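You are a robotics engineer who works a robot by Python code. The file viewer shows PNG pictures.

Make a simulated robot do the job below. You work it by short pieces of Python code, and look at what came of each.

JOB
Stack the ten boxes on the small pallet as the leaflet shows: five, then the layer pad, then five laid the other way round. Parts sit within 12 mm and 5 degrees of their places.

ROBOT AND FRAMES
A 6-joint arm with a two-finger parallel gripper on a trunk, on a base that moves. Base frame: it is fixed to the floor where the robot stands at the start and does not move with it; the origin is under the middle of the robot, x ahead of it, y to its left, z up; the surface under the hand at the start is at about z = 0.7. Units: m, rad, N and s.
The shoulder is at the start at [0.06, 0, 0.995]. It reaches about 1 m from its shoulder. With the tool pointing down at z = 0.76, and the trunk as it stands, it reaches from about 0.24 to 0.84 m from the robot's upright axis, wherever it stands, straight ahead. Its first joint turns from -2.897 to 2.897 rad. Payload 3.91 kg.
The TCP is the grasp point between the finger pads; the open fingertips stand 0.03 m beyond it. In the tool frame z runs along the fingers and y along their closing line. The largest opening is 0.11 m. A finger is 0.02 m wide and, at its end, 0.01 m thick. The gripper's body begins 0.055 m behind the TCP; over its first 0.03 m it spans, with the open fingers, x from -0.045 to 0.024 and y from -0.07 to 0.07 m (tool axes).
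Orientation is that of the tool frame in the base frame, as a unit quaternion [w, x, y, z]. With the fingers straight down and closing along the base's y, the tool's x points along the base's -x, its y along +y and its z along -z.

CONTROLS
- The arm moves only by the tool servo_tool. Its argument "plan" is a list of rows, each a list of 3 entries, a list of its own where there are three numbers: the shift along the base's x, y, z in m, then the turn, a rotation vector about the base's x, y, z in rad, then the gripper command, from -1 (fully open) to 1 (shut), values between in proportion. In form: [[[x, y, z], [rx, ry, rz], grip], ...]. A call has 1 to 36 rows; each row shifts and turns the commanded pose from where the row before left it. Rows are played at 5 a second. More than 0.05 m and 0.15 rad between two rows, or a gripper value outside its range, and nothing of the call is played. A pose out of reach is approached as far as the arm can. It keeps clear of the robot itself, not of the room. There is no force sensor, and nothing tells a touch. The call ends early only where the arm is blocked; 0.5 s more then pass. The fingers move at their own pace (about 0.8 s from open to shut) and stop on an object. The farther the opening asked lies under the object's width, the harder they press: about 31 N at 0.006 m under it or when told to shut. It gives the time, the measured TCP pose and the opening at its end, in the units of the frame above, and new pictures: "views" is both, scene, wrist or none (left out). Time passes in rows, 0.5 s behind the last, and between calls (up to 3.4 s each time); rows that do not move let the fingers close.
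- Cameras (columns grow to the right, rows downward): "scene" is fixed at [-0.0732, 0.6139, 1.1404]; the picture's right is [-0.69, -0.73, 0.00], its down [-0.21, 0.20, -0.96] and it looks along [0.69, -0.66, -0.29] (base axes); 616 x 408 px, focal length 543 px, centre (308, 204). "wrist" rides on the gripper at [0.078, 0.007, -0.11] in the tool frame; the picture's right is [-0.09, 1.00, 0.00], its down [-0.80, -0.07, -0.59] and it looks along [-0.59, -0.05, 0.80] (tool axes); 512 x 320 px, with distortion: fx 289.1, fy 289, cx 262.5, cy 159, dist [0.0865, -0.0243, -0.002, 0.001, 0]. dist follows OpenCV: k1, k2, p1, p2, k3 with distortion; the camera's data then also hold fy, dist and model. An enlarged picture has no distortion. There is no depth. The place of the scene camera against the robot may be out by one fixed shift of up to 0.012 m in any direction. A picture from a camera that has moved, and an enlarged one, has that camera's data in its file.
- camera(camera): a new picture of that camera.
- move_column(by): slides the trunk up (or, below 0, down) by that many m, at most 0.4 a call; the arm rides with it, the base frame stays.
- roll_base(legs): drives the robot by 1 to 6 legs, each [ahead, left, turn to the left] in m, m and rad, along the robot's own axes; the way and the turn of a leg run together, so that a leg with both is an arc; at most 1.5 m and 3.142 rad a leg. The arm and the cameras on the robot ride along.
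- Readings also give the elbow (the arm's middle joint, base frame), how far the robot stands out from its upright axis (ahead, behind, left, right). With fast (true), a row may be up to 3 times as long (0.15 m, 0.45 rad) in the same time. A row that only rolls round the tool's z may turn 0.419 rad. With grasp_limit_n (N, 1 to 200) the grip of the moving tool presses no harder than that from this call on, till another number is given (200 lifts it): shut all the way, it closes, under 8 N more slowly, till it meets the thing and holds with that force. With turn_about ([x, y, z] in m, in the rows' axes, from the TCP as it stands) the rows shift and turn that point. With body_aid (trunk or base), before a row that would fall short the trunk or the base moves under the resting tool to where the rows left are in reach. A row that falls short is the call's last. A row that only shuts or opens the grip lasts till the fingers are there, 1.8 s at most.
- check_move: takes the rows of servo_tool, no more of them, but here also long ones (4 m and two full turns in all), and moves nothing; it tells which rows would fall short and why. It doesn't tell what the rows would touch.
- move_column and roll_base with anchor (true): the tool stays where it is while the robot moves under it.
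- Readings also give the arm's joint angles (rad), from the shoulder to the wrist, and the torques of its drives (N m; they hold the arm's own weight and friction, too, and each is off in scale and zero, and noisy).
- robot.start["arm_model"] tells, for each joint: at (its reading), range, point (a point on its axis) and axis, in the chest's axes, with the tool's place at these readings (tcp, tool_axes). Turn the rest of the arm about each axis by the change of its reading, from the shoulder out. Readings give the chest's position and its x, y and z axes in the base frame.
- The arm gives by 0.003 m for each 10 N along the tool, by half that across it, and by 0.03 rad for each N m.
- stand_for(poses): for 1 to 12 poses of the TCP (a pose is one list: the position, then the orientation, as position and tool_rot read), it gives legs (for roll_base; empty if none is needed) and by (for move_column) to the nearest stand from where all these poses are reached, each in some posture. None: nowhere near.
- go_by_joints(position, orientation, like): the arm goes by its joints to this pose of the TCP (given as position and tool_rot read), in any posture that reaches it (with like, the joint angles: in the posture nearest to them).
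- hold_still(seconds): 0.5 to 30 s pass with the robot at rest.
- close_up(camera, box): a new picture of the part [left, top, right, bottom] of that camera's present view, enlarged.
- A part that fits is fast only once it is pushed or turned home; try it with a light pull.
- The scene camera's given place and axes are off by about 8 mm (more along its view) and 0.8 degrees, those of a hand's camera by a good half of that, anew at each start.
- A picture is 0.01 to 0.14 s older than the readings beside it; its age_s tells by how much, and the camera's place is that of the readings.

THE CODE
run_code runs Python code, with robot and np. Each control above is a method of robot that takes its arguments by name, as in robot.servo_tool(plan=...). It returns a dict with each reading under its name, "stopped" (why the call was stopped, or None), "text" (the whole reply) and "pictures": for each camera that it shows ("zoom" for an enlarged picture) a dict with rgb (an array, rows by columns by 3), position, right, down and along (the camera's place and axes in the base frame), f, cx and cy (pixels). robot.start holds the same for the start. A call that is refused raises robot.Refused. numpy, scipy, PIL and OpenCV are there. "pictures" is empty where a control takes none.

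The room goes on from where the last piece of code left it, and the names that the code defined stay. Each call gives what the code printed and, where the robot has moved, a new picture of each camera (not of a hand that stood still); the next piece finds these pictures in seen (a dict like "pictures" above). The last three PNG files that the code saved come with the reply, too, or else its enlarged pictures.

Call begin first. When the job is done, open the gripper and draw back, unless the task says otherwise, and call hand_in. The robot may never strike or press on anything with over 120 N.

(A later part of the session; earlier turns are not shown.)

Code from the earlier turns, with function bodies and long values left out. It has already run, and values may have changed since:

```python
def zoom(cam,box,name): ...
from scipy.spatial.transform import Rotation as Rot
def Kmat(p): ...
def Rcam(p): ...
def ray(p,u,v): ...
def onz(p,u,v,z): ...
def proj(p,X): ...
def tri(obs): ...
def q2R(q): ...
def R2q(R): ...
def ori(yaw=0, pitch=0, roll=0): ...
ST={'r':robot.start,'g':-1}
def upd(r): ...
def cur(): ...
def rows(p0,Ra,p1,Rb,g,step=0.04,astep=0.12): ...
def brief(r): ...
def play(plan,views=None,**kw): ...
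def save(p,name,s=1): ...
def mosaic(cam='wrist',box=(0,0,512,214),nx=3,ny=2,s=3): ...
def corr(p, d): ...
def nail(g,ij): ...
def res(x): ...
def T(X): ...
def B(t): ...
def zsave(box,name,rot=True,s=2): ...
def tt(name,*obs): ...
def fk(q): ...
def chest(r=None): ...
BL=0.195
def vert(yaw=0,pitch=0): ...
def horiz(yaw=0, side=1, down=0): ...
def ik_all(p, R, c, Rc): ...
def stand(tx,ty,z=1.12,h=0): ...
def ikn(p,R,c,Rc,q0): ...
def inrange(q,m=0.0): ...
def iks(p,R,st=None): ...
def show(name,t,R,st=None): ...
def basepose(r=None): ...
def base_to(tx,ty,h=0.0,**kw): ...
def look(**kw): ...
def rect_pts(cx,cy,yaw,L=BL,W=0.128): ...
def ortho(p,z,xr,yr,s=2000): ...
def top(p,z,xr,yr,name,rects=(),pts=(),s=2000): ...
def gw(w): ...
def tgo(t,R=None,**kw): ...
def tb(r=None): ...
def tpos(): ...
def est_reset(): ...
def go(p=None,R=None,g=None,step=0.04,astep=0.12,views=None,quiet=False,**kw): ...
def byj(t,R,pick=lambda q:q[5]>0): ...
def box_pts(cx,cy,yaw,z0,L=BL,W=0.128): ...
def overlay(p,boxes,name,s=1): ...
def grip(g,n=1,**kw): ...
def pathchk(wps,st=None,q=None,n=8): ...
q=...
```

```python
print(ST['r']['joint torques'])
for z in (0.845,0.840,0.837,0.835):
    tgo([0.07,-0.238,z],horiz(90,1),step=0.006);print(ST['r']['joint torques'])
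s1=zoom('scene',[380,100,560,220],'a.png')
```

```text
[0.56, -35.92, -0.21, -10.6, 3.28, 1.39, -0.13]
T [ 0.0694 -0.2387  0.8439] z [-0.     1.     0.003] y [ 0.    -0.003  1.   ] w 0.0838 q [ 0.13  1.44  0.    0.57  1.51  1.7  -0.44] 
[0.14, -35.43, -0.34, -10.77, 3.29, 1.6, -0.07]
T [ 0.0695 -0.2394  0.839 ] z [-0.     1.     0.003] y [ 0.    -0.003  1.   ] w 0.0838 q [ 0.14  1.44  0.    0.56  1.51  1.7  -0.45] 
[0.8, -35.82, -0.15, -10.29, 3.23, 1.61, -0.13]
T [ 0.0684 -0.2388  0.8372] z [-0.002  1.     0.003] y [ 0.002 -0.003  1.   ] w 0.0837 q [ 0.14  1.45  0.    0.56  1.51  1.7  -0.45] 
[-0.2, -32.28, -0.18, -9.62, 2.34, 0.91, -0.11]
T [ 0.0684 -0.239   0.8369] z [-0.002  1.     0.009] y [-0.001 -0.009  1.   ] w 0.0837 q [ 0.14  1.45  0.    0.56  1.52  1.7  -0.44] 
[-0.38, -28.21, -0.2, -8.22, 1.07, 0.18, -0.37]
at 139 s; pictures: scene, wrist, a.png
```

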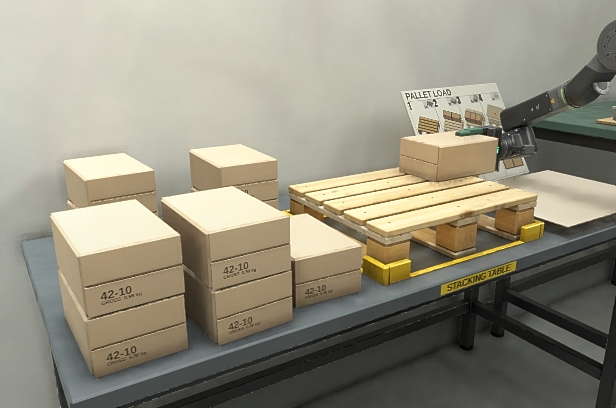

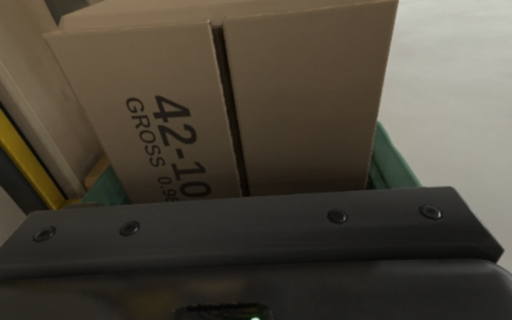

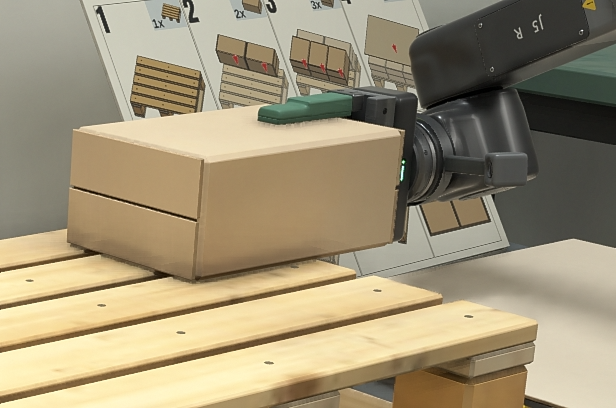

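```python
grip(-1,2)
tgo([0.07,-0.305,0.838],horiz(90,1),step=0.012)
tgo([0.04,-0.32,1.02],horiz(90,1),step=0.03)
q=pathchk([(tpos(),horiz(90,1)),([0.04,-0.26,1.10],vert(90,5))])
```

```text
T [ 0.0689 -0.2381  0.8355] z [-0.     1.    -0.003] y [-0.003  0.003  1.   ] w 0.1095 q [ 0.13  1.45  0.    0.56  1.51  1.7  -0.45] 
T [ 0.0715 -0.3042  0.8369] z [-0.     1.    -0.003] y [-0.003  0.003  1.   ] w 0.1095 q [ 0.22  1.48  0.    0.48  1.48  1.78 -0.41] 
T [ 0.0408 -0.3185  1.02  ] z [ 0.003  1.    -0.003] y [-0.003  0.003  1.   ] w 0.1095 q [ 0.26  1.13  0.    0.7   1.5   1.82 -0.27] 
  BAD [ 0.0406 -0.3038  1.04  ] [ 0.16  1.14  0.    0.43  1.18  1.99 -0.41] 4.1756351866974053e-16
  BAD [ 0.0405 -0.2965  1.05  ] [ 0.1   1.13  0.    0.33  1.    2.06 -0.52] 4.725456001225545e-16
  BAD [ 0.0404 -0.2892  1.06  ] [ 0.04  1.12  0.    0.26  0.79  2.1  -0.67] 2.20365356983098e-16
  BAD [ 0.0403 -0.2819  1.07  ] [-0.03  1.09  0.    0.25  0.57  2.09 -0.86] 2.2365710134120134e-16
  BAD [ 0.0402 -0.2746  1.08  ] [-0.11  1.04  0.    0.3   0.33  2.02 -1.05] 1.878744383020671e-16
  [0.04, -0.26, 1.1] [-0.25  0.89  0.    0.56 -0.09  1.71 -1.34] elbow [-0.33 -0.27  1.3 ] j6 [ 0.04  -0.242  1.304]
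at 144 s; pictures: scene, wrist
```

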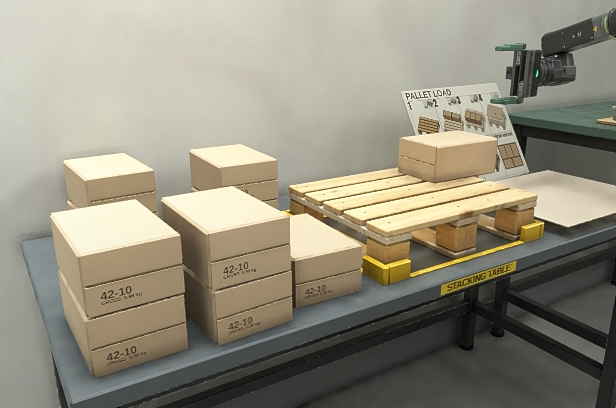

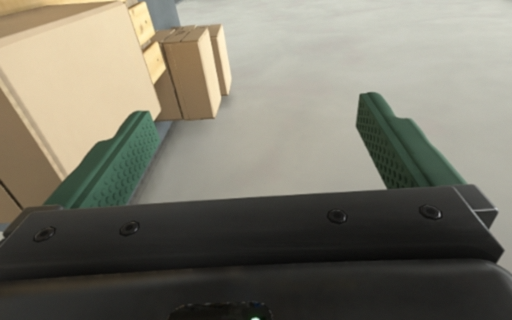

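```python
def jpath(q1,n=8):
    q0=np.array(ST['r']['joint angles']);c,Rc=chest()
    P=np.array([T(c+Rc@fk(q0+(q1-q0)*s)[0]) for s in np.linspace(0,1,n+1)])
    print('  joint path min',P.min(0),'max',P.max(0))
def byj(t,R,pick=None,dry=False):
    q0=np.array(ST['r']['joint angles'])
    qs=[q for q in iks(B(t),R) if inrange(q) and (pick is None or pick(q))]
    assert qs,iks(B(t),R)
    qs.sort(key=lambda q:np.abs(q-q0).sum());jpath(qs[0])
    if dry:print(qs);return
    r=upd(robot.go_by_joints(position=[float(x) for x in B(t)],orientation=[float(x) for x in R2q(R)],like=[float(x) for x in qs[0]]));tb(r);return r
tgo([-0.03,-0.32,1.08],horiz(90,1))
byj([0.0,-0.26,1.12],vert(90,0))
r=base_to(-0.62,-0.2)
tgo([0.07,-0.27,1.10],vert(90,5));P=look()
top(P,.88,(-0.05,0.2),(-0.32,0.0),'a.png',rects=[(0.069,-0.1775,90)]);
```

```text
T [-0.0304 -0.319   1.0793] z [ 0.003  1.    -0.003] y [-0.     0.003  1.   ] w 0.1095 q [ 0.28  0.91  0.    0.96  1.48  1.84 -0.32] 
  joint path min [-0.0411 -0.3174  1.045 ] max [ 0.   -0.26  1.12]
T [-0.0008 -0.2608  1.1204] z [-0.003 -0.    -1.   ] y [-1.     0.003  0.003] w 0.1095 q [-0.24  0.76  0.    0.71 -0.    1.67 -1.33] 
base (array([-0.6201, -0.2009]), -0.005951165479108234) None
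T [ 0.0687 -0.2698  1.098 ] z [ 0.001 -0.085 -0.996] y [-1.    -0.003 -0.   ] w 0.1095 q [-0.03  0.77  0.    0.78 -0.09  1.59 -1.56]
at 152 s; pictures: scene, wrist, a.png
```

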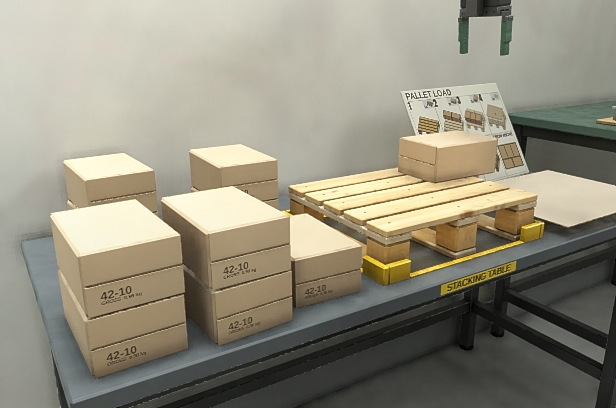

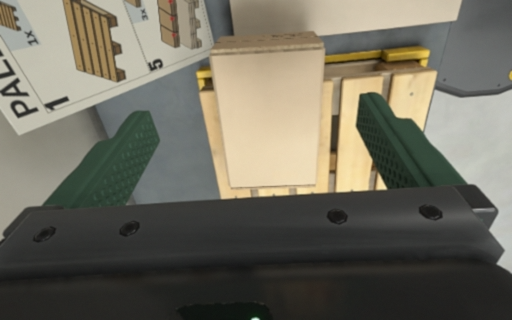

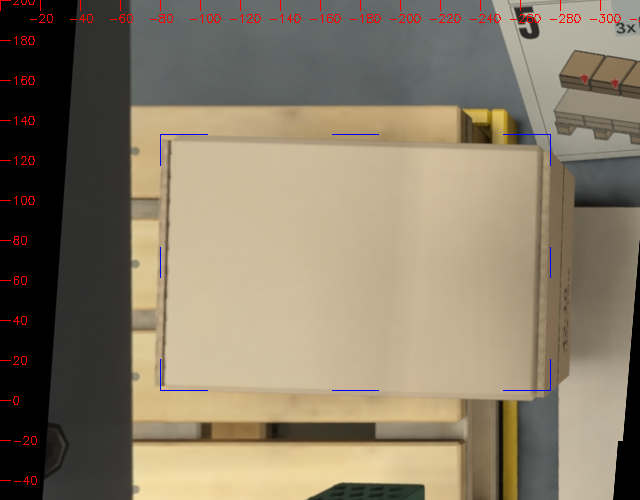

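```python
ZD=0.7955
tgo([0.064,-0.30,0.96],vert(90),g=gw(0.085))
tgo([0.064,-0.30,ZD+0.048],vert(90),step=0.02)
tgo([0.064,-0.25,ZD+0.048],step=0.007)
tgo([0.080,-0.13,ZD+0.048],step=0.009)
P=look();top(P,.88,(-0.05,0.2),(-0.2,0.12),'a.png',rects=[(0.08,-0.12+0.0975,90)]);
```

```text
T [ 0.0646 -0.2994  0.9578] z [ 0.001 -0.006 -1.   ] y [-1.     0.005 -0.001] w 0.0847 q [ 0.05  0.86  0.    0.99 -0.    1.29 -1.62] 
T [ 0.0655 -0.3     0.8436] z [ 0.001 -0.006 -1.   ] y [-1.     0.005 -0.001] w 0.0847 q [ 0.05  1.    0.    1.07 -0.    1.06 -1.62] 
T [ 0.0631 -0.2503  0.8452] z [-0.003 -0.003 -1.   ] y [-1.    -0.002  0.003] w 0.0847 q [-0.03  0.99  0.    1.1  -0.    1.05 -1.55] 
T [ 0.0797 -0.1307  0.8446] z [-0.003 -0.003 -1.   ] y [-1.    -0.003  0.003] w 0.0847 q [-0.22  1.03  0.    1.02 -0.    1.09 -1.36]
at 160 s; pictures: scene, wrist, a.png
```

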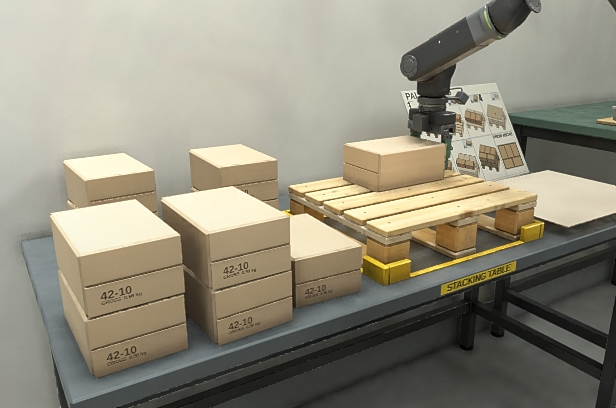

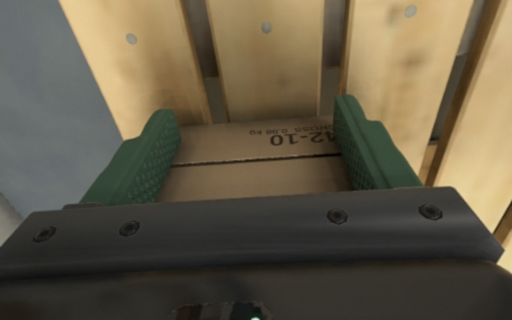

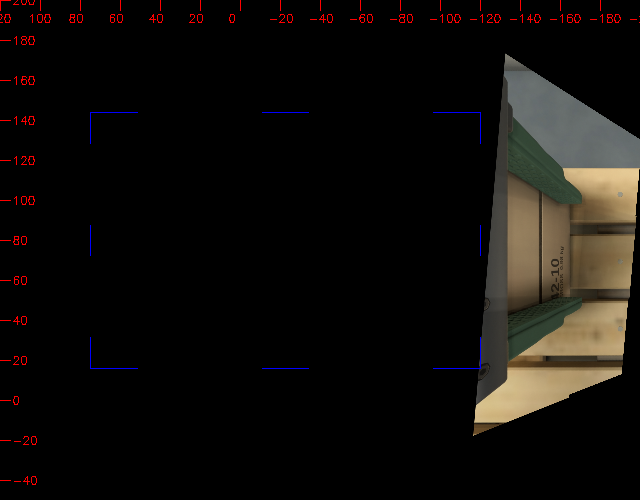

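```python
tgo([0.0975,-0.025,ZD+0.048],step=0.009)
tgo([0.0975,-0.009,ZD+0.048],step=0.004)
tgo([0.0975,-0.025,ZD+0.048],step=0.01)
tgo([0.0975,-0.025,0.97])
tgo([0.08,0.01,1.12],vert(90,5),g=-1);P=look()
TG={1:(0.0975,0.098,90),2:(0.0975,-0.098,90),3:(-0.0655,0.131,0),4:(-0.0655,0,0),5:(-0.0655,-0.131,0)}
top(P,.88,(-0.05,0.2),(-0.05,0.25),'a.png',rects=[TG[1]],s=3000);
```

```text
T [ 0.0975 -0.0256  0.8441] z [-0.004 -0.002 -1.   ] y [-1.    -0.003  0.004] w 0.0847 q [-0.36  1.1   0.    0.86 -0.    1.18 -1.22] 
T [ 0.0987 -0.0077  0.8454] z [-0.003 -0.003 -1.   ] y [-1.    -0.003  0.003] w 0.0846 q [-0.39  1.11  0.    0.84 -0.    1.19 -1.19] 
T [ 0.0977 -0.027   0.8446] z [-0.002 -0.006 -1.   ] y [-1.    -0.002  0.002] w 0.0846 q [-0.36  1.1   0.    0.86 -0.    1.18 -1.22] 
T [ 0.0965 -0.0245  0.9697] z [-0.002 -0.006 -1.   ] y [-1.    -0.005  0.002] w 0.0846 q [-0.36  0.97  0.    0.75 -0.    1.42 -1.22] 
T [0.0795 0.0099 1.1208] z [ 0.003 -0.079 -0.997] y [-1.    -0.    -0.003] w 0.1096 q [-0.44  0.91  0.    0.45 -0.08  1.8  -1.15]
at 168 s; pictures: scene, wrist, a.png
```

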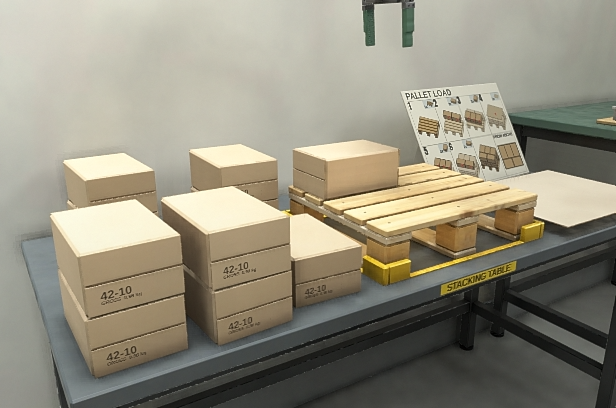

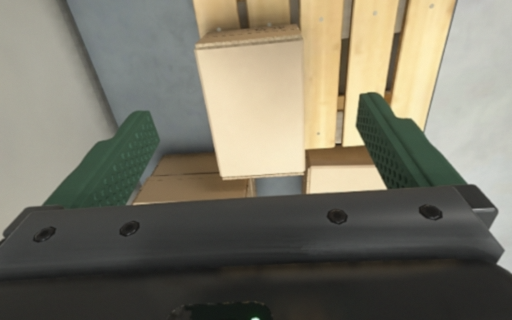

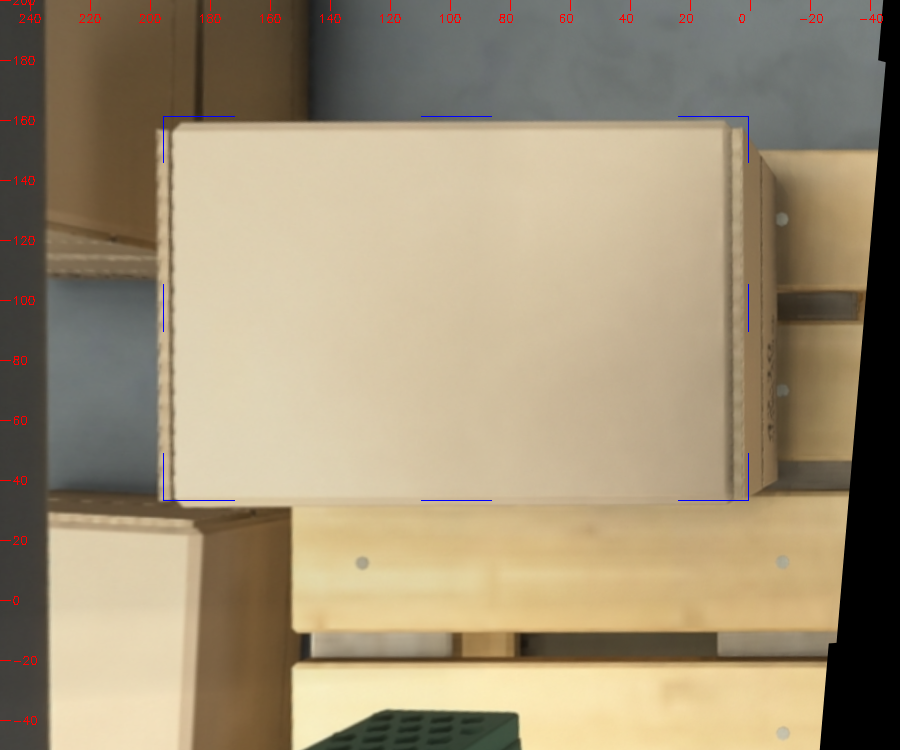

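```python
tgo([-0.12,-0.1,1.12],vert(0,0))
r=base_to(-0.66,0.28)
tgo([-0.20,0.32,1.06],vert(0,10));P=look()
top(P,.783,(-0.3,0.08),(0.18,0.5),'a.png',rects=[(-0.0745,0.317,-2.5)],s=2500)
top(P,.698,(-0.3,-0.1),(0.1,0.6),'b.png');
print(T(P['position']))
```

```text
T [-0.1203 -0.1005  1.121 ] z [ 0.001 -0.006 -1.   ] y [ 0.004  1.    -0.006] w 0.1096 q [-0.38  0.33  0.    1.36 -0.    1.45  0.37] 
base (array([-0.6633,  0.2891]), 4.883452089177176e-05) None
T [-0.203   0.32    1.0583] z [-0.174 -0.001 -0.985] y [-0.005  1.     0.   ] w 0.1096 q [-0.22  0.35  0.    1.52  0.04  1.44  0.21] 
[-0.2601  0.3315  1.1809]
at 175 s; pictures: scene, wrist, a.png, b.png
```

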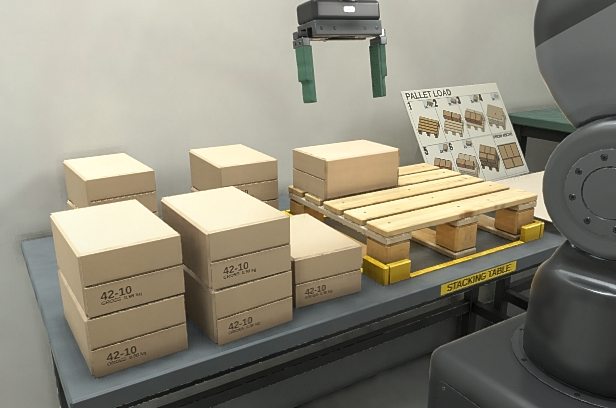

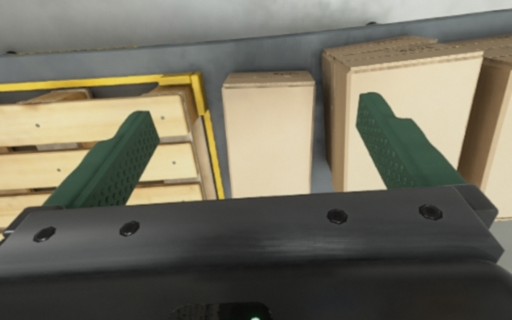

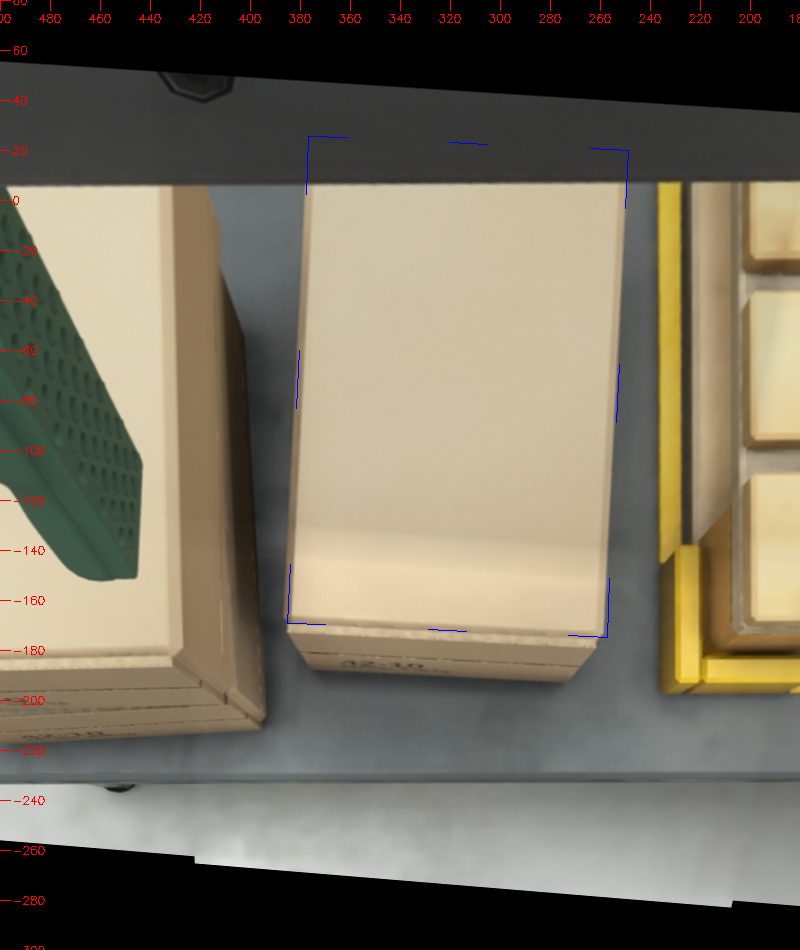

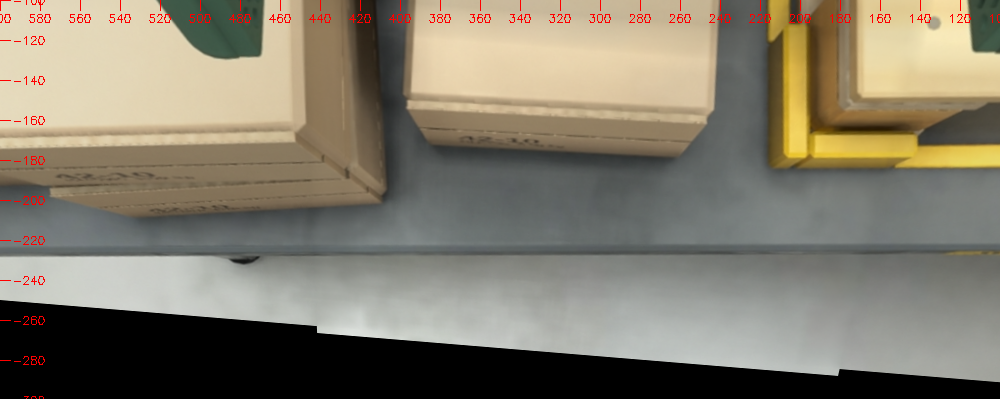

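```python
def slide_out(y,xb,z0,xb1,zsafe=0.97,gap=0.018,y1=None,w=0.085):
    zt=z0+0.05;y1=y if y1 is None else y1
    tgo([xb+0.01+gap,y,zsafe],vert(0),g=gw(w))
    tgo([xb+0.01+gap,y,zt],vert(0),step=0.02)
    tgo([xb1+0.01+0.012,y1,zt],vert(0),step=0.008)
    tgo([xb1+0.01,y1,zt],vert(0),step=0.004)
    tgo([xb1+0.022,y1,zt],step=0.012)
    tgo([xb1+0.022,y1,zsafe])
ZT=0.698;XE=-0.2245
slide_out(0.313,0.022,ZT,XE-0.071+BL)
tgo([-0.27,0.32,1.03],vert(0,10),g=-1);P=look()
top(P,.783,(-0.33,-0.05),(0.18,0.5),'a.png',rects=[(XE-0.071+BL/2,0.313,0)],s=2500);
```

```text
T [0.0492 0.3126 0.9675] z [-0.004 -0.    -1.   ] y [-0.004  1.    -0.   ] w 0.0849 q [-0.14  0.9   0.    0.9   0.    1.35  0.14] 
T [0.0498 0.3129 0.7469] z [-0.004 -0.    -1.   ] y [-0.004  1.    -0.   ] w 0.0849 q [-0.14  1.19  0.    1.    0.    0.96  0.13] 
T [-0.0783  0.3148  0.7475] z [-0.     0.002 -1.   ] y [0.    1.    0.002] w 0.0849 q [-0.18  1.    0.    1.48  0.    0.66  0.17] 
T [-0.0902  0.3132  0.7488] z [ 0.  0. -1.] y [0. 1. 0.] w 0.0847 q [-0.18  0.98  0.    1.52  0.    0.63  0.18] 
T [-0.0786  0.3134  0.7476] z [-0.002 -0.    -1.   ] y [ 0.  1. -0.] w 0.0847 q [-0.18  1.    0.    1.48  0.    0.66  0.17] 
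T [-0.0796  0.3113  0.9696] z [ 0.  0. -1.] y [0. 1. 0.] w 0.0847 q [-0.18  0.62  0.    1.39  0.    1.13  0.17] 
T [-0.2728  0.3199  1.0294] z [-0.171  0.002 -0.985] y [-0.001  1.     0.002] w 0.1098 q [-0.27  0.23  0.    1.75  0.05  1.32  0.25]
at 189 s; pictures: scene, wrist, a.png
```

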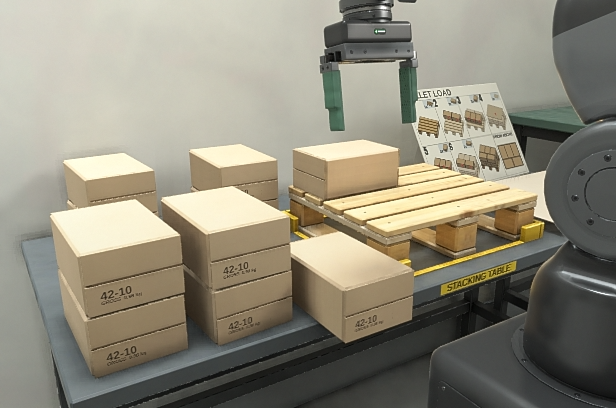

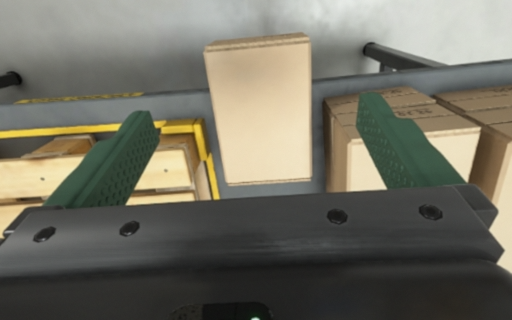

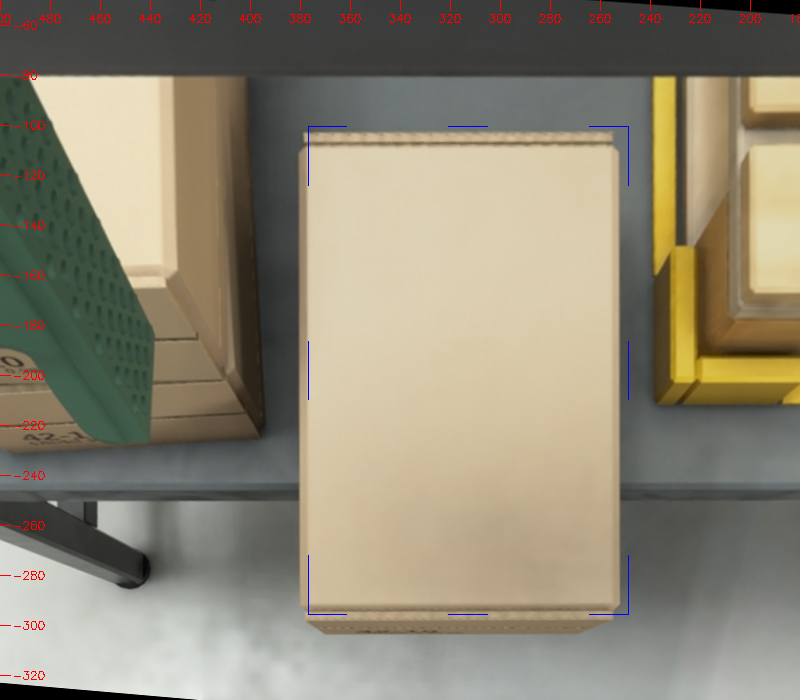

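```python
H=0.085
def prepick(y,xn,z0,basey,post=1,basex=None,yaw=0):
    base_to(basex or min(-0.87,xn-0.60),basey)
    pk=(lambda q:q[5]>0) if post==1 else (lambda q:q[5]<0)
    t=tpos()
    if t[2]<1.07:tgo([t[0],t[1],1.08])
    byj([xn-0.085,y,1.02],horiz(0,1),pk)
    pathchk([(tpos(),horiz(0,1)),([xn-0.055,y,z0+H/2],horiz(0,1)),([xn+0.035,y,z0+H/2],horiz(0,1))])
    tgo([xn-0.055,y,z0+H/2],horiz(yaw,1),step=0.03,g=-1)
    P=look();overlay(P,[(xn+BL/2,y,yaw,z0)],'a.png');return P
P=prepick(0.316,-0.2975,ZT,0.54)
```

```text
base (array([-0.8948,  0.5435]), 0.0030488345208917744) None
T [-0.5062  0.5743  1.0811] z [-0.167  0.004 -0.986] y [-0.008  1.     0.005] w 0.1098 q [-0.26  0.17  0.    1.66  0.05  1.47  0.25] 
  joint path min [-0.5154  0.316   1.0157] max [-0.3755  0.5994  1.0802]
T [-0.3828  0.3157  1.0205] z [ 1.    -0.001 -0.004] y [ 0.004 -0.005  1.   ] w 0.1098 q [ 0.86  0.62  0.    1.91  2.19  1.18 -1.08] 
  [-0.3525, 0.316, 0.7404999999999999] [ 0.81  1.42  0.    1.63  2.33  1.51 -1.5 ] elbow [-0.55  0.24  1.11] j6 [-0.557  0.316  0.74 ]
  [-0.26249999999999996, 0.316, 0.7404999999999999] [ 0.67  1.41  0.    1.45  2.45  1.35 -1.4 ] elbow [-0.51  0.28  1.11] j6 [-0.467  0.316  0.74 ]
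T [-0.3519  0.3154  0.738 ] z [1.    0.001 0.005] y [-0.005  0.     1.   ] w 0.1098 q [ 0.81  1.43  0.    1.63  2.33  1.52 -1.51]
at 199 s; pictures: scene, wrist, a.png
```

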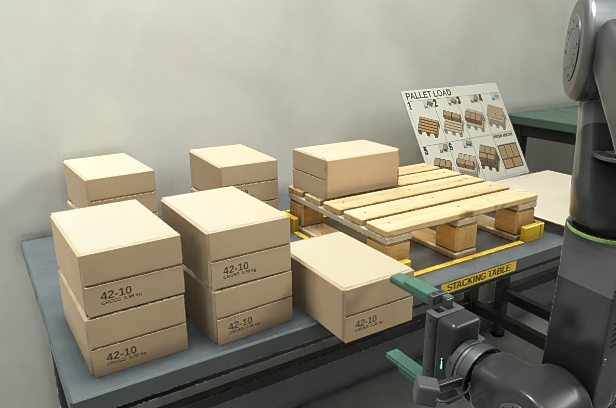

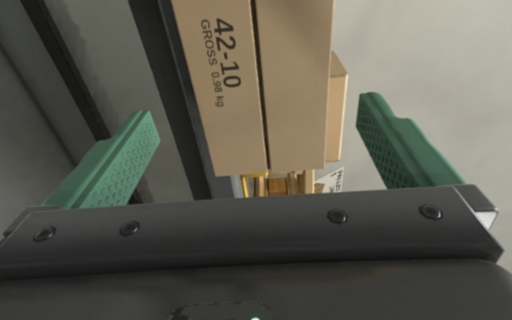

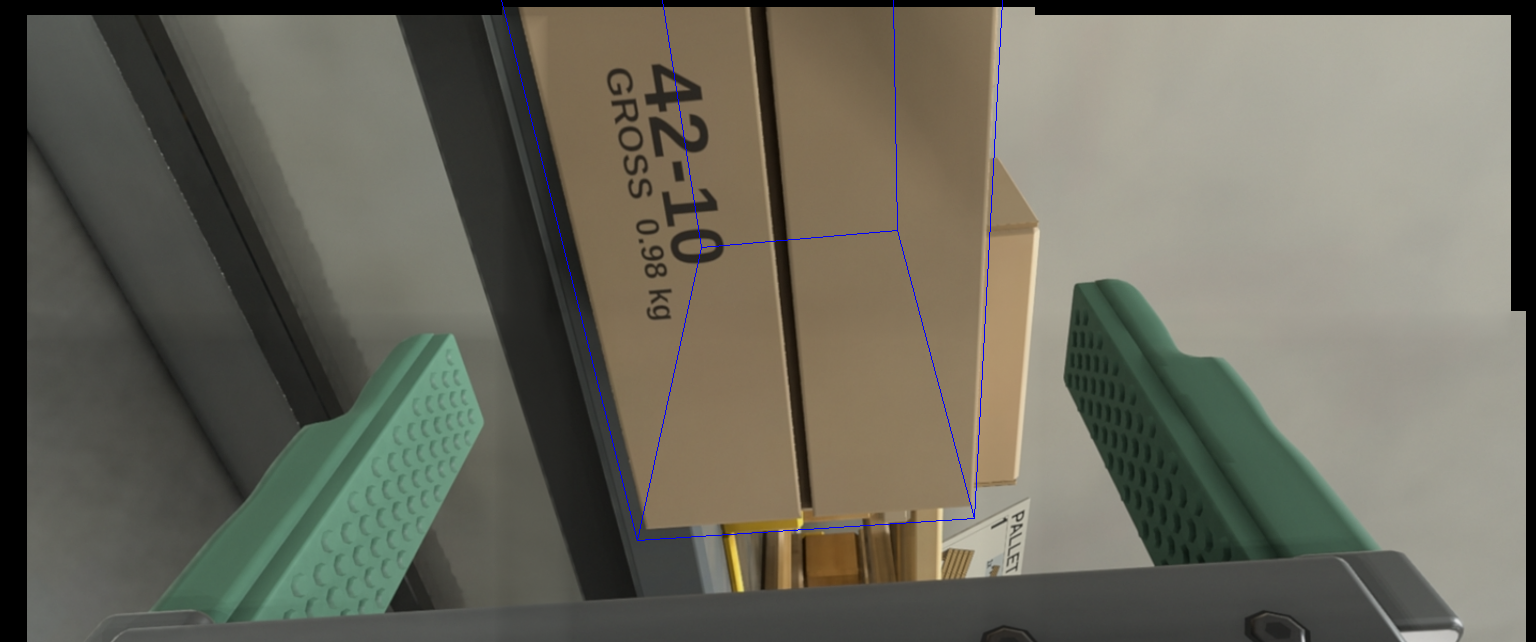

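```python
def pick(y,xn,z0,d=0.065,yaw=0):
    zm=z0+H/2;x=xn+d-0.03;R=horiz(yaw,1)
    tgo([x,y,zm],R,step=0.012)
    grip(1,2)
    assert 0.082<ST['r']['width']<0.086
    tgo([x,y,zm+0.025],R,step=0.005)
    assert ST['r']['width']<0.0848,'tilting'
    tgo([x,y,zm+0.026],R)
    print(ST['r']['joint torques'])
pick(0.316,-0.2965,ZT)
s1=zoom('scene',[260,200,530,380],'a.png')
```

```text
T [-0.2608  0.3163  0.7413] z [ 1.    -0.002  0.006] y [-0.006  0.001  1.   ] w 0.1098 q [ 0.67  1.41  0.    1.45  2.46  1.36 -1.4 ] 
T [-0.2612  0.3165  0.7414] z [ 1.    -0.003 -0.   ] y [0.    0.007 1.   ] w 0.0835 q [ 0.67  1.41  0.    1.46  2.46  1.35 -1.41] 
T [-0.2616  0.3157  0.7657] z [ 1.   -0.   -0.01] y [0.01  0.003 1.   ] w 0.0837 q [ 0.67  1.35  0.    1.5   2.45  1.33 -1.39] 
T [-0.2602  0.3156  0.7649] z [ 1.    -0.002 -0.001] y [0.001 0.006 1.   ] w 0.0837 q [ 0.67  1.35  0.    1.5   2.46  1.34 -1.4 ] 
[0.22, -29.58, -0.27, -4.78, 1.15, 3.56, -0.08]
at 204 s; pictures: scene, wrist, a.png
```

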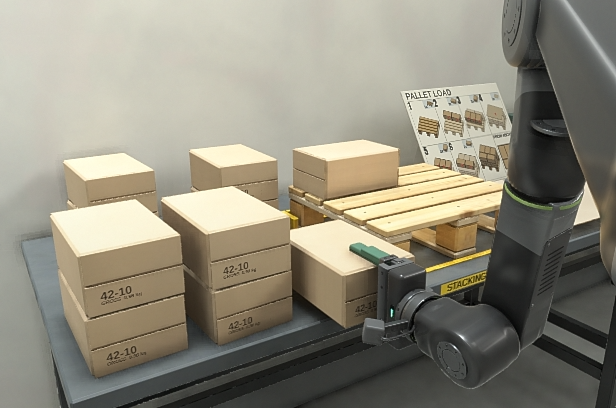

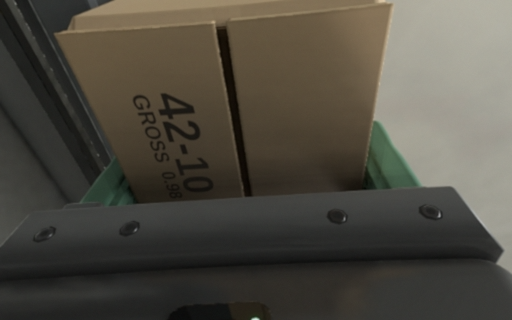

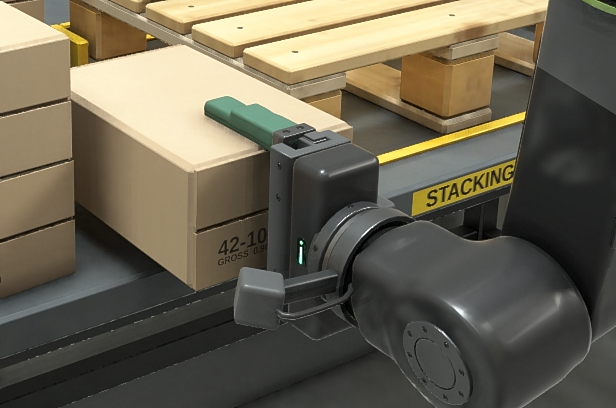

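```python
def setdown(x,y,z0,R,zfrom=0.03):
    zm=z0+H/2
    tgo([x,y,zm+zfrom],R,step=0.02);t0=np.array(ST['r']['joint torques'])
    tgo([x,y,zm+0.005],R,step=0.008);t0=np.array(ST['r']['joint torques'])
    for dz in (0.001,-0.001,-0.003,-0.005):
        tgo([x,y,zm+dz],R,step=0.004);t=np.array(ST['r']['joint torques']);dt=t-t0
        wr=np.hypot(dt[4],dt[5]);print('   dz',dz,'wrist torque change',round(wr,2),'j2',round(dt[1],2))
        if wr>1.2:return True
    return False
tgo([-0.262,0.316,0.98],horiz(0,1),step=0.02)
r=base_to(-0.87,0.0);tb()
tgo([-0.14,0.09,0.98],horiz(90,1),step=0.02,astep=0.06)
r=base_to(-0.68,-0.33);tb()
ok=setdown(0.083,-0.239,ZD,horiz(90,1));print(ok)
s1=zoom('scene',[280,80,580,260],'a.png')
```

```text
T [-0.2638  0.3165  0.979 ] z [ 1.    -0.001  0.003] y [-0.003  0.001  1.   ] w 0.0837 q [ 0.66  0.82  0.    1.66  2.37  1.07 -1.13] 
base (array([-0.8677,  0.0027]), 0.005048834520891776) None
T [-0.238  -0.2219  0.9802] z [ 1.    -0.003  0.003] y [-0.003  0.003  1.   ] w 0.0837 q [ 0.66  0.82  0.    1.66  2.37  1.07 -1.14] 
T [-0.1397  0.0896  0.9788] z [0.003 1.    0.003] y [-0.003 -0.003  1.   ] w 0.0837 q [ 0.17  1.17  0.    0.74  1.52  1.73 -0.35] 
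base (array([-0.6831, -0.3283]), 0.00704883452089175) None
T [ 0.0458 -0.2427  0.9781] z [ 0.001  1.    -0.003] y [0.001 0.003 1.   ] w 0.0837 q [ 0.17  1.17  0.    0.74  1.51  1.73 -0.35] 
T [ 0.0805 -0.2373  0.8676] z [-0.002  1.    -0.003] y [-0.002  0.003  1.   ] w 0.0837 q [ 0.16  1.42  0.    0.52  1.51  1.71 -0.38] 
T [ 0.0841 -0.2406  0.8452] z [-0.     1.    -0.003] y [-0.     0.003  1.   ] w 0.0837 q [ 0.16  1.47  0.    0.48  1.51  1.71 -0.39] 
T [ 0.0842 -0.2394  0.8395] z [-0.002  1.    -0.003] y [0.001 0.003 1.   ] w 0.0837 q [ 0.16  1.48  0.    0.48  1.51  1.71 -0.39] 
   dz 0.001 wrist torque change 0.12 j2 -1.0
T [ 0.0834 -0.2405  0.8373] z [-0.     1.     0.006] y [-0.005 -0.006  1.   ] w 0.0837 q [ 0.16  1.48  0.    0.48  1.52  1.71 -0.4 ] 
   dz -0.001 wrist torque change 0.52 j2 1.07
T [ 0.0835 -0.2406  0.8371] z [-0.     1.     0.009] y [-0.008 -0.009  1.   ] w 0.0837 q [ 0.16  1.49  0.    0.47  1.52  1.72 -0.4 ] 
   dz -0.003 wrist torque change 1.65 j2 5.42
True
at 224 s; pictures: scene, wrist, a.png
```

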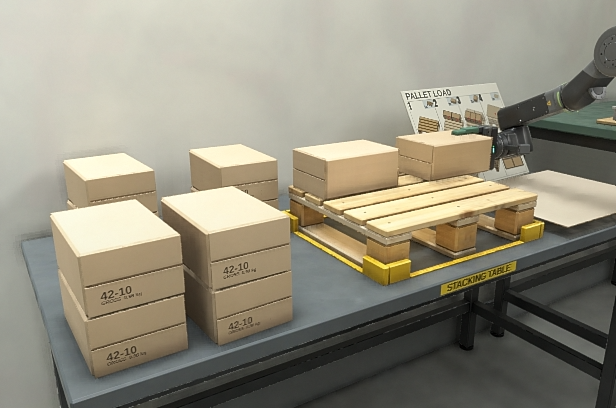

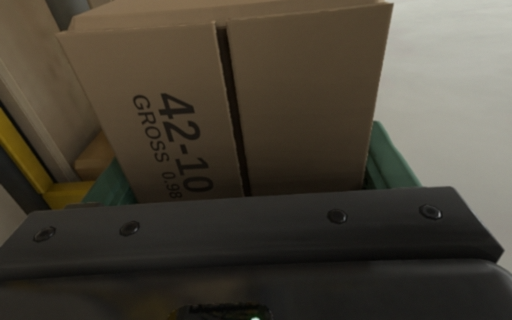

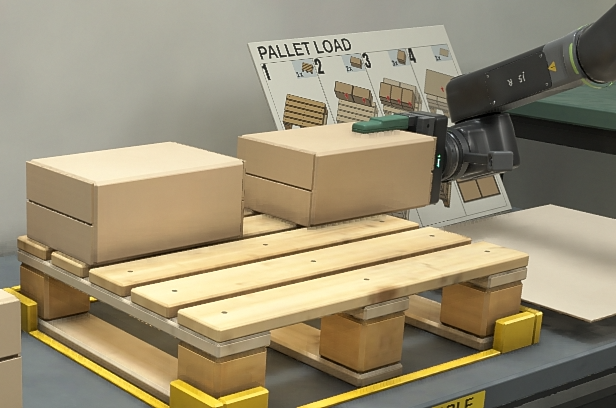

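```python
grip(-1,2)
tgo([0.08,-0.305,0.838],horiz(90,1),step=0.012)
tgo([0.04,-0.32,1.02],horiz(90,1),step=0.03)
tgo([-0.03,-0.32,1.08],horiz(90,1))
byj([0.0,-0.26,1.12],vert(90,0))
r=base_to(-0.62,-0.2)
tgo([0.07,-0.27,1.10],vert(90,5));P=look()
top(P,.8805,(-0.02,0.2),(-0.32,0.0),'a.png',rects=[(0.0835,-0.1775,90)],s=3000);
```

```text
T [ 0.0828 -0.2414  0.8349] z [ 0.003  1.    -0.   ] y [ 0. -0.  1.] w 0.1097 q [ 0.16  1.49  0.    0.47  1.51  1.71 -0.4 ] 
T [ 0.0782 -0.3051  0.836 ] z [ 0.003  1.    -0.   ] y [0.003 0.    1.   ] w 0.1097 q [ 0.25  1.51  0.    0.42  1.48  1.79 -0.37] 
T [ 0.0403 -0.3184  1.0199] z [ 0.004  1.    -0.   ] y [0.001 0.    1.   ] w 0.1097 q [ 0.28  1.14  0.    0.68  1.5   1.84 -0.26] 
T [-0.03   -0.3197  1.0801] z [ 0.007  1.    -0.   ] y [0.001 0.    1.   ] w 0.1097 q [ 0.31  0.92  0.    0.95  1.48  1.86 -0.31] 
  joint path min [-0.0406 -0.3194  1.0455] max [ 0.   -0.26  1.12]
T [ 0.0002 -0.2604  1.1205] z [-0.004 -0.002 -1.   ] y [-1.    -0.     0.004] w 0.1097 q [-0.22  0.76  0.    0.71  0.    1.67 -1.35] 
base (array([-0.6235, -0.2031]), 0.0020488345208917735) None
T [ 0.0685 -0.2692  1.103 ] z [ 0.003 -0.082 -0.997] y [-1.    -0.002 -0.003] w 0.1097 q [-0.02  0.77  0.    0.76 -0.08  1.61 -1.55]
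at 235 s; pictures: scene, wrist, a.png
```

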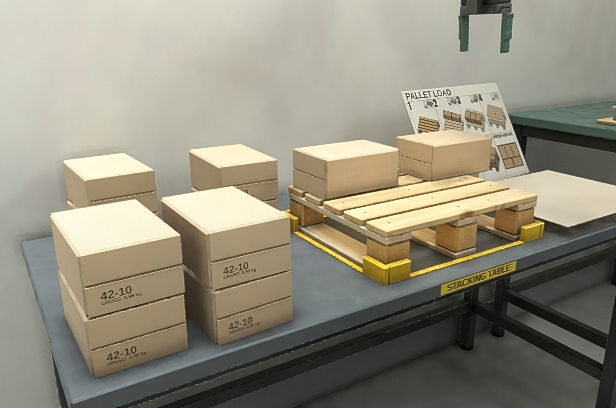

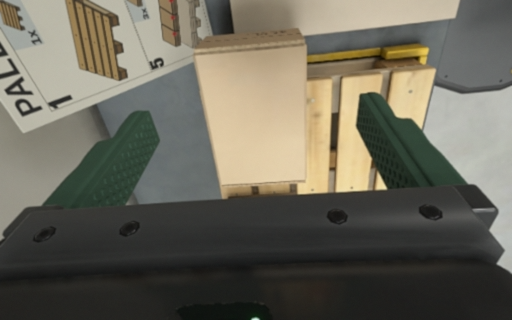

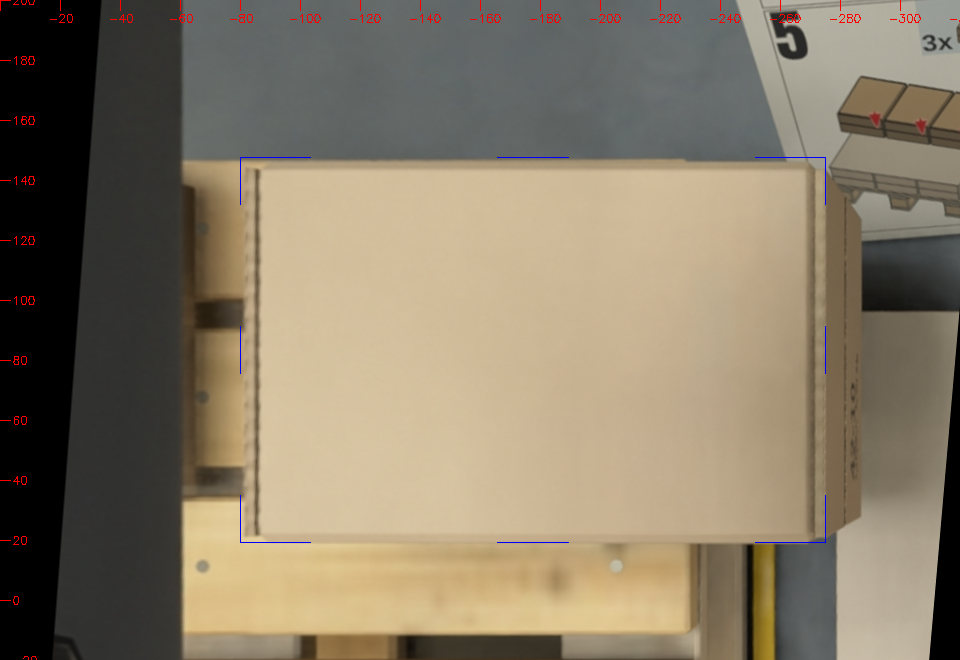

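```python
tgo([0.083,-0.303,0.96],vert(90),g=gw(0.085))
tgo([0.083,-0.303,ZD+0.048],vert(90),step=0.02)
tgo([0.083,-0.282,ZD+0.048],step=0.007)
tgo([0.097,-0.215,ZD+0.048],step=0.008)
tgo([0.098,-0.206,ZD+0.048],step=0.004)
tgo([0.098,-0.22,ZD+0.048],step=0.01)
tgo([0.09,-0.22,0.97])
tgo([-0.02,0.0,1.16],vert(0,8),g=-1);P=look()
top(P,.8805,(-0.02,0.2),(-0.23,0.23),'a.png',rects=[TG[1],TG[2]],s=3000);
```

```text
off by [ 0.0019 -0.0045  0.0016] [-0.0019  0.0041 -0.0025]
T [ 0.0849 -0.3075  0.9616] z [-0.004 -0.002 -1.   ] y [-1.     0.003  0.004] w 0.0848 q [ 0.06  0.91  0.    0.89 -0.    1.34 -1.63] 
  off by [-0.0036  0.0046 -0.0026] [-0.0019  0.0041 -0.0025]
T [ 0.0794 -0.2984  0.8409] z [-0.004 -0.002 -1.   ] y [-1.     0.003  0.004] w 0.0848 q [ 0.05  1.04  0.    1.   -0.    1.1  -1.62] 
T [ 0.0823 -0.2841  0.8439] z [-0.001 -0.002 -1.   ] y [-1.     0.003  0.001] w 0.0849 q [ 0.03  1.04  0.    1.    0.    1.1  -1.59] 
T [ 0.0991 -0.2156  0.8445] z [-0.002  0.001 -1.   ] y [-1.    -0.     0.002] w 0.0849 q [-0.08  1.06  0.    0.95  0.    1.13 -1.49] 
T [ 0.0965 -0.2072  0.844 ] z [-0.002  0.001 -1.   ] y [-1.     0.001  0.002] w 0.0848 q [-0.09  1.06  0.    0.95  0.    1.13 -1.48] 
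T [ 0.0984 -0.2195  0.8433] z [-0.003 -0.    -1.   ] y [-1.     0.001  0.003] w 0.0848 q [-0.07  1.06  0.    0.95 -0.    1.13 -1.5 ] 
T [ 0.0885 -0.2186  0.97  ] z [-0.003 -0.    -1.   ] y [-1.     0.001  0.003] w 0.0848 q [-0.07  0.9   0.    0.89 -0.    1.35 -1.49] 
T [-0.0185  0.0011  1.1595] z [-0.142 -0.007 -0.99 ] y [ 0.     1.    -0.007] w 0.11 q [-0.45  0.69  0.    0.71  0.06  1.86  0.47]
at 249 s; pictures: scene, wrist, a.png
```

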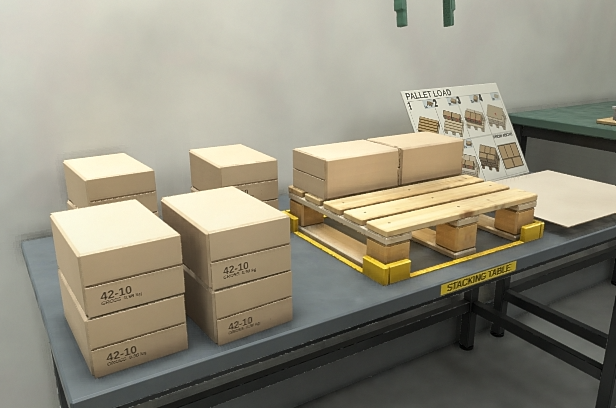

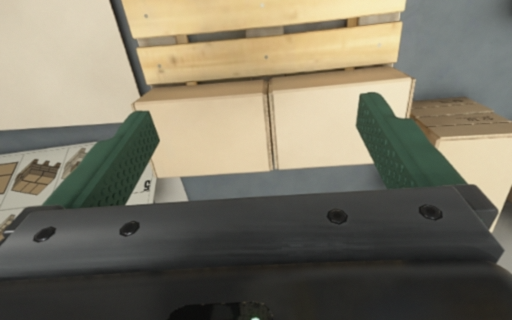

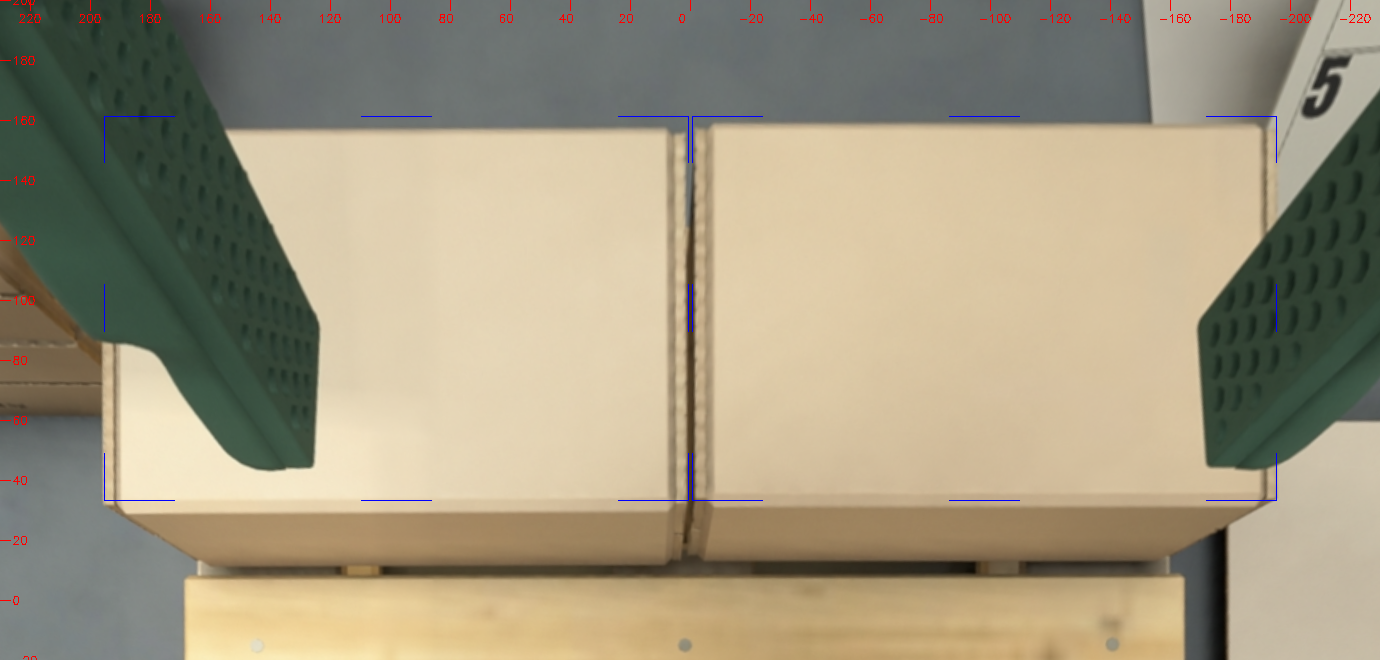

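```python
tgo([-0.15,-0.15,1.14],vert(0,5))
r=base_to(-0.66,0.48)
tgo([-0.2,0.55,1.18],vert(0,5));P=look()
top(P,.868,(-0.26,0.06),(0.36,0.76),'a.png',rects=[(-0.1045,0.474,0.8),(-0.093,0.632,1.5)],s=2500)
top(P,.783,(-0.26,-0.1),(0.36,0.76),'b.png',s=2500)
top(P,ZT,(-0.26,-0.1),(0.36,0.76),'c.png',s=2500);print(T(P['position']))
```

```text
T [-0.1491 -0.1524  1.1391] z [-0.086 -0.001 -0.996] y [ 0.     1.    -0.001] w 0.11 q [-0.26  0.28  0.    1.36  0.02  1.58  0.27] 
base (array([-0.651 ,  0.4814]), -0.019951165479108246) None
T [-0.1972  0.5503  1.1801] z [-0.085  0.005 -0.996] y [-0.001  1.     0.005] w 0.11 q [-0.35  0.23  0.    1.3   0.03  1.68  0.34] 
[-0.2656  0.5616  1.2969]
at 256 s; pictures: scene, wrist, a.png, b.png, c.png
```

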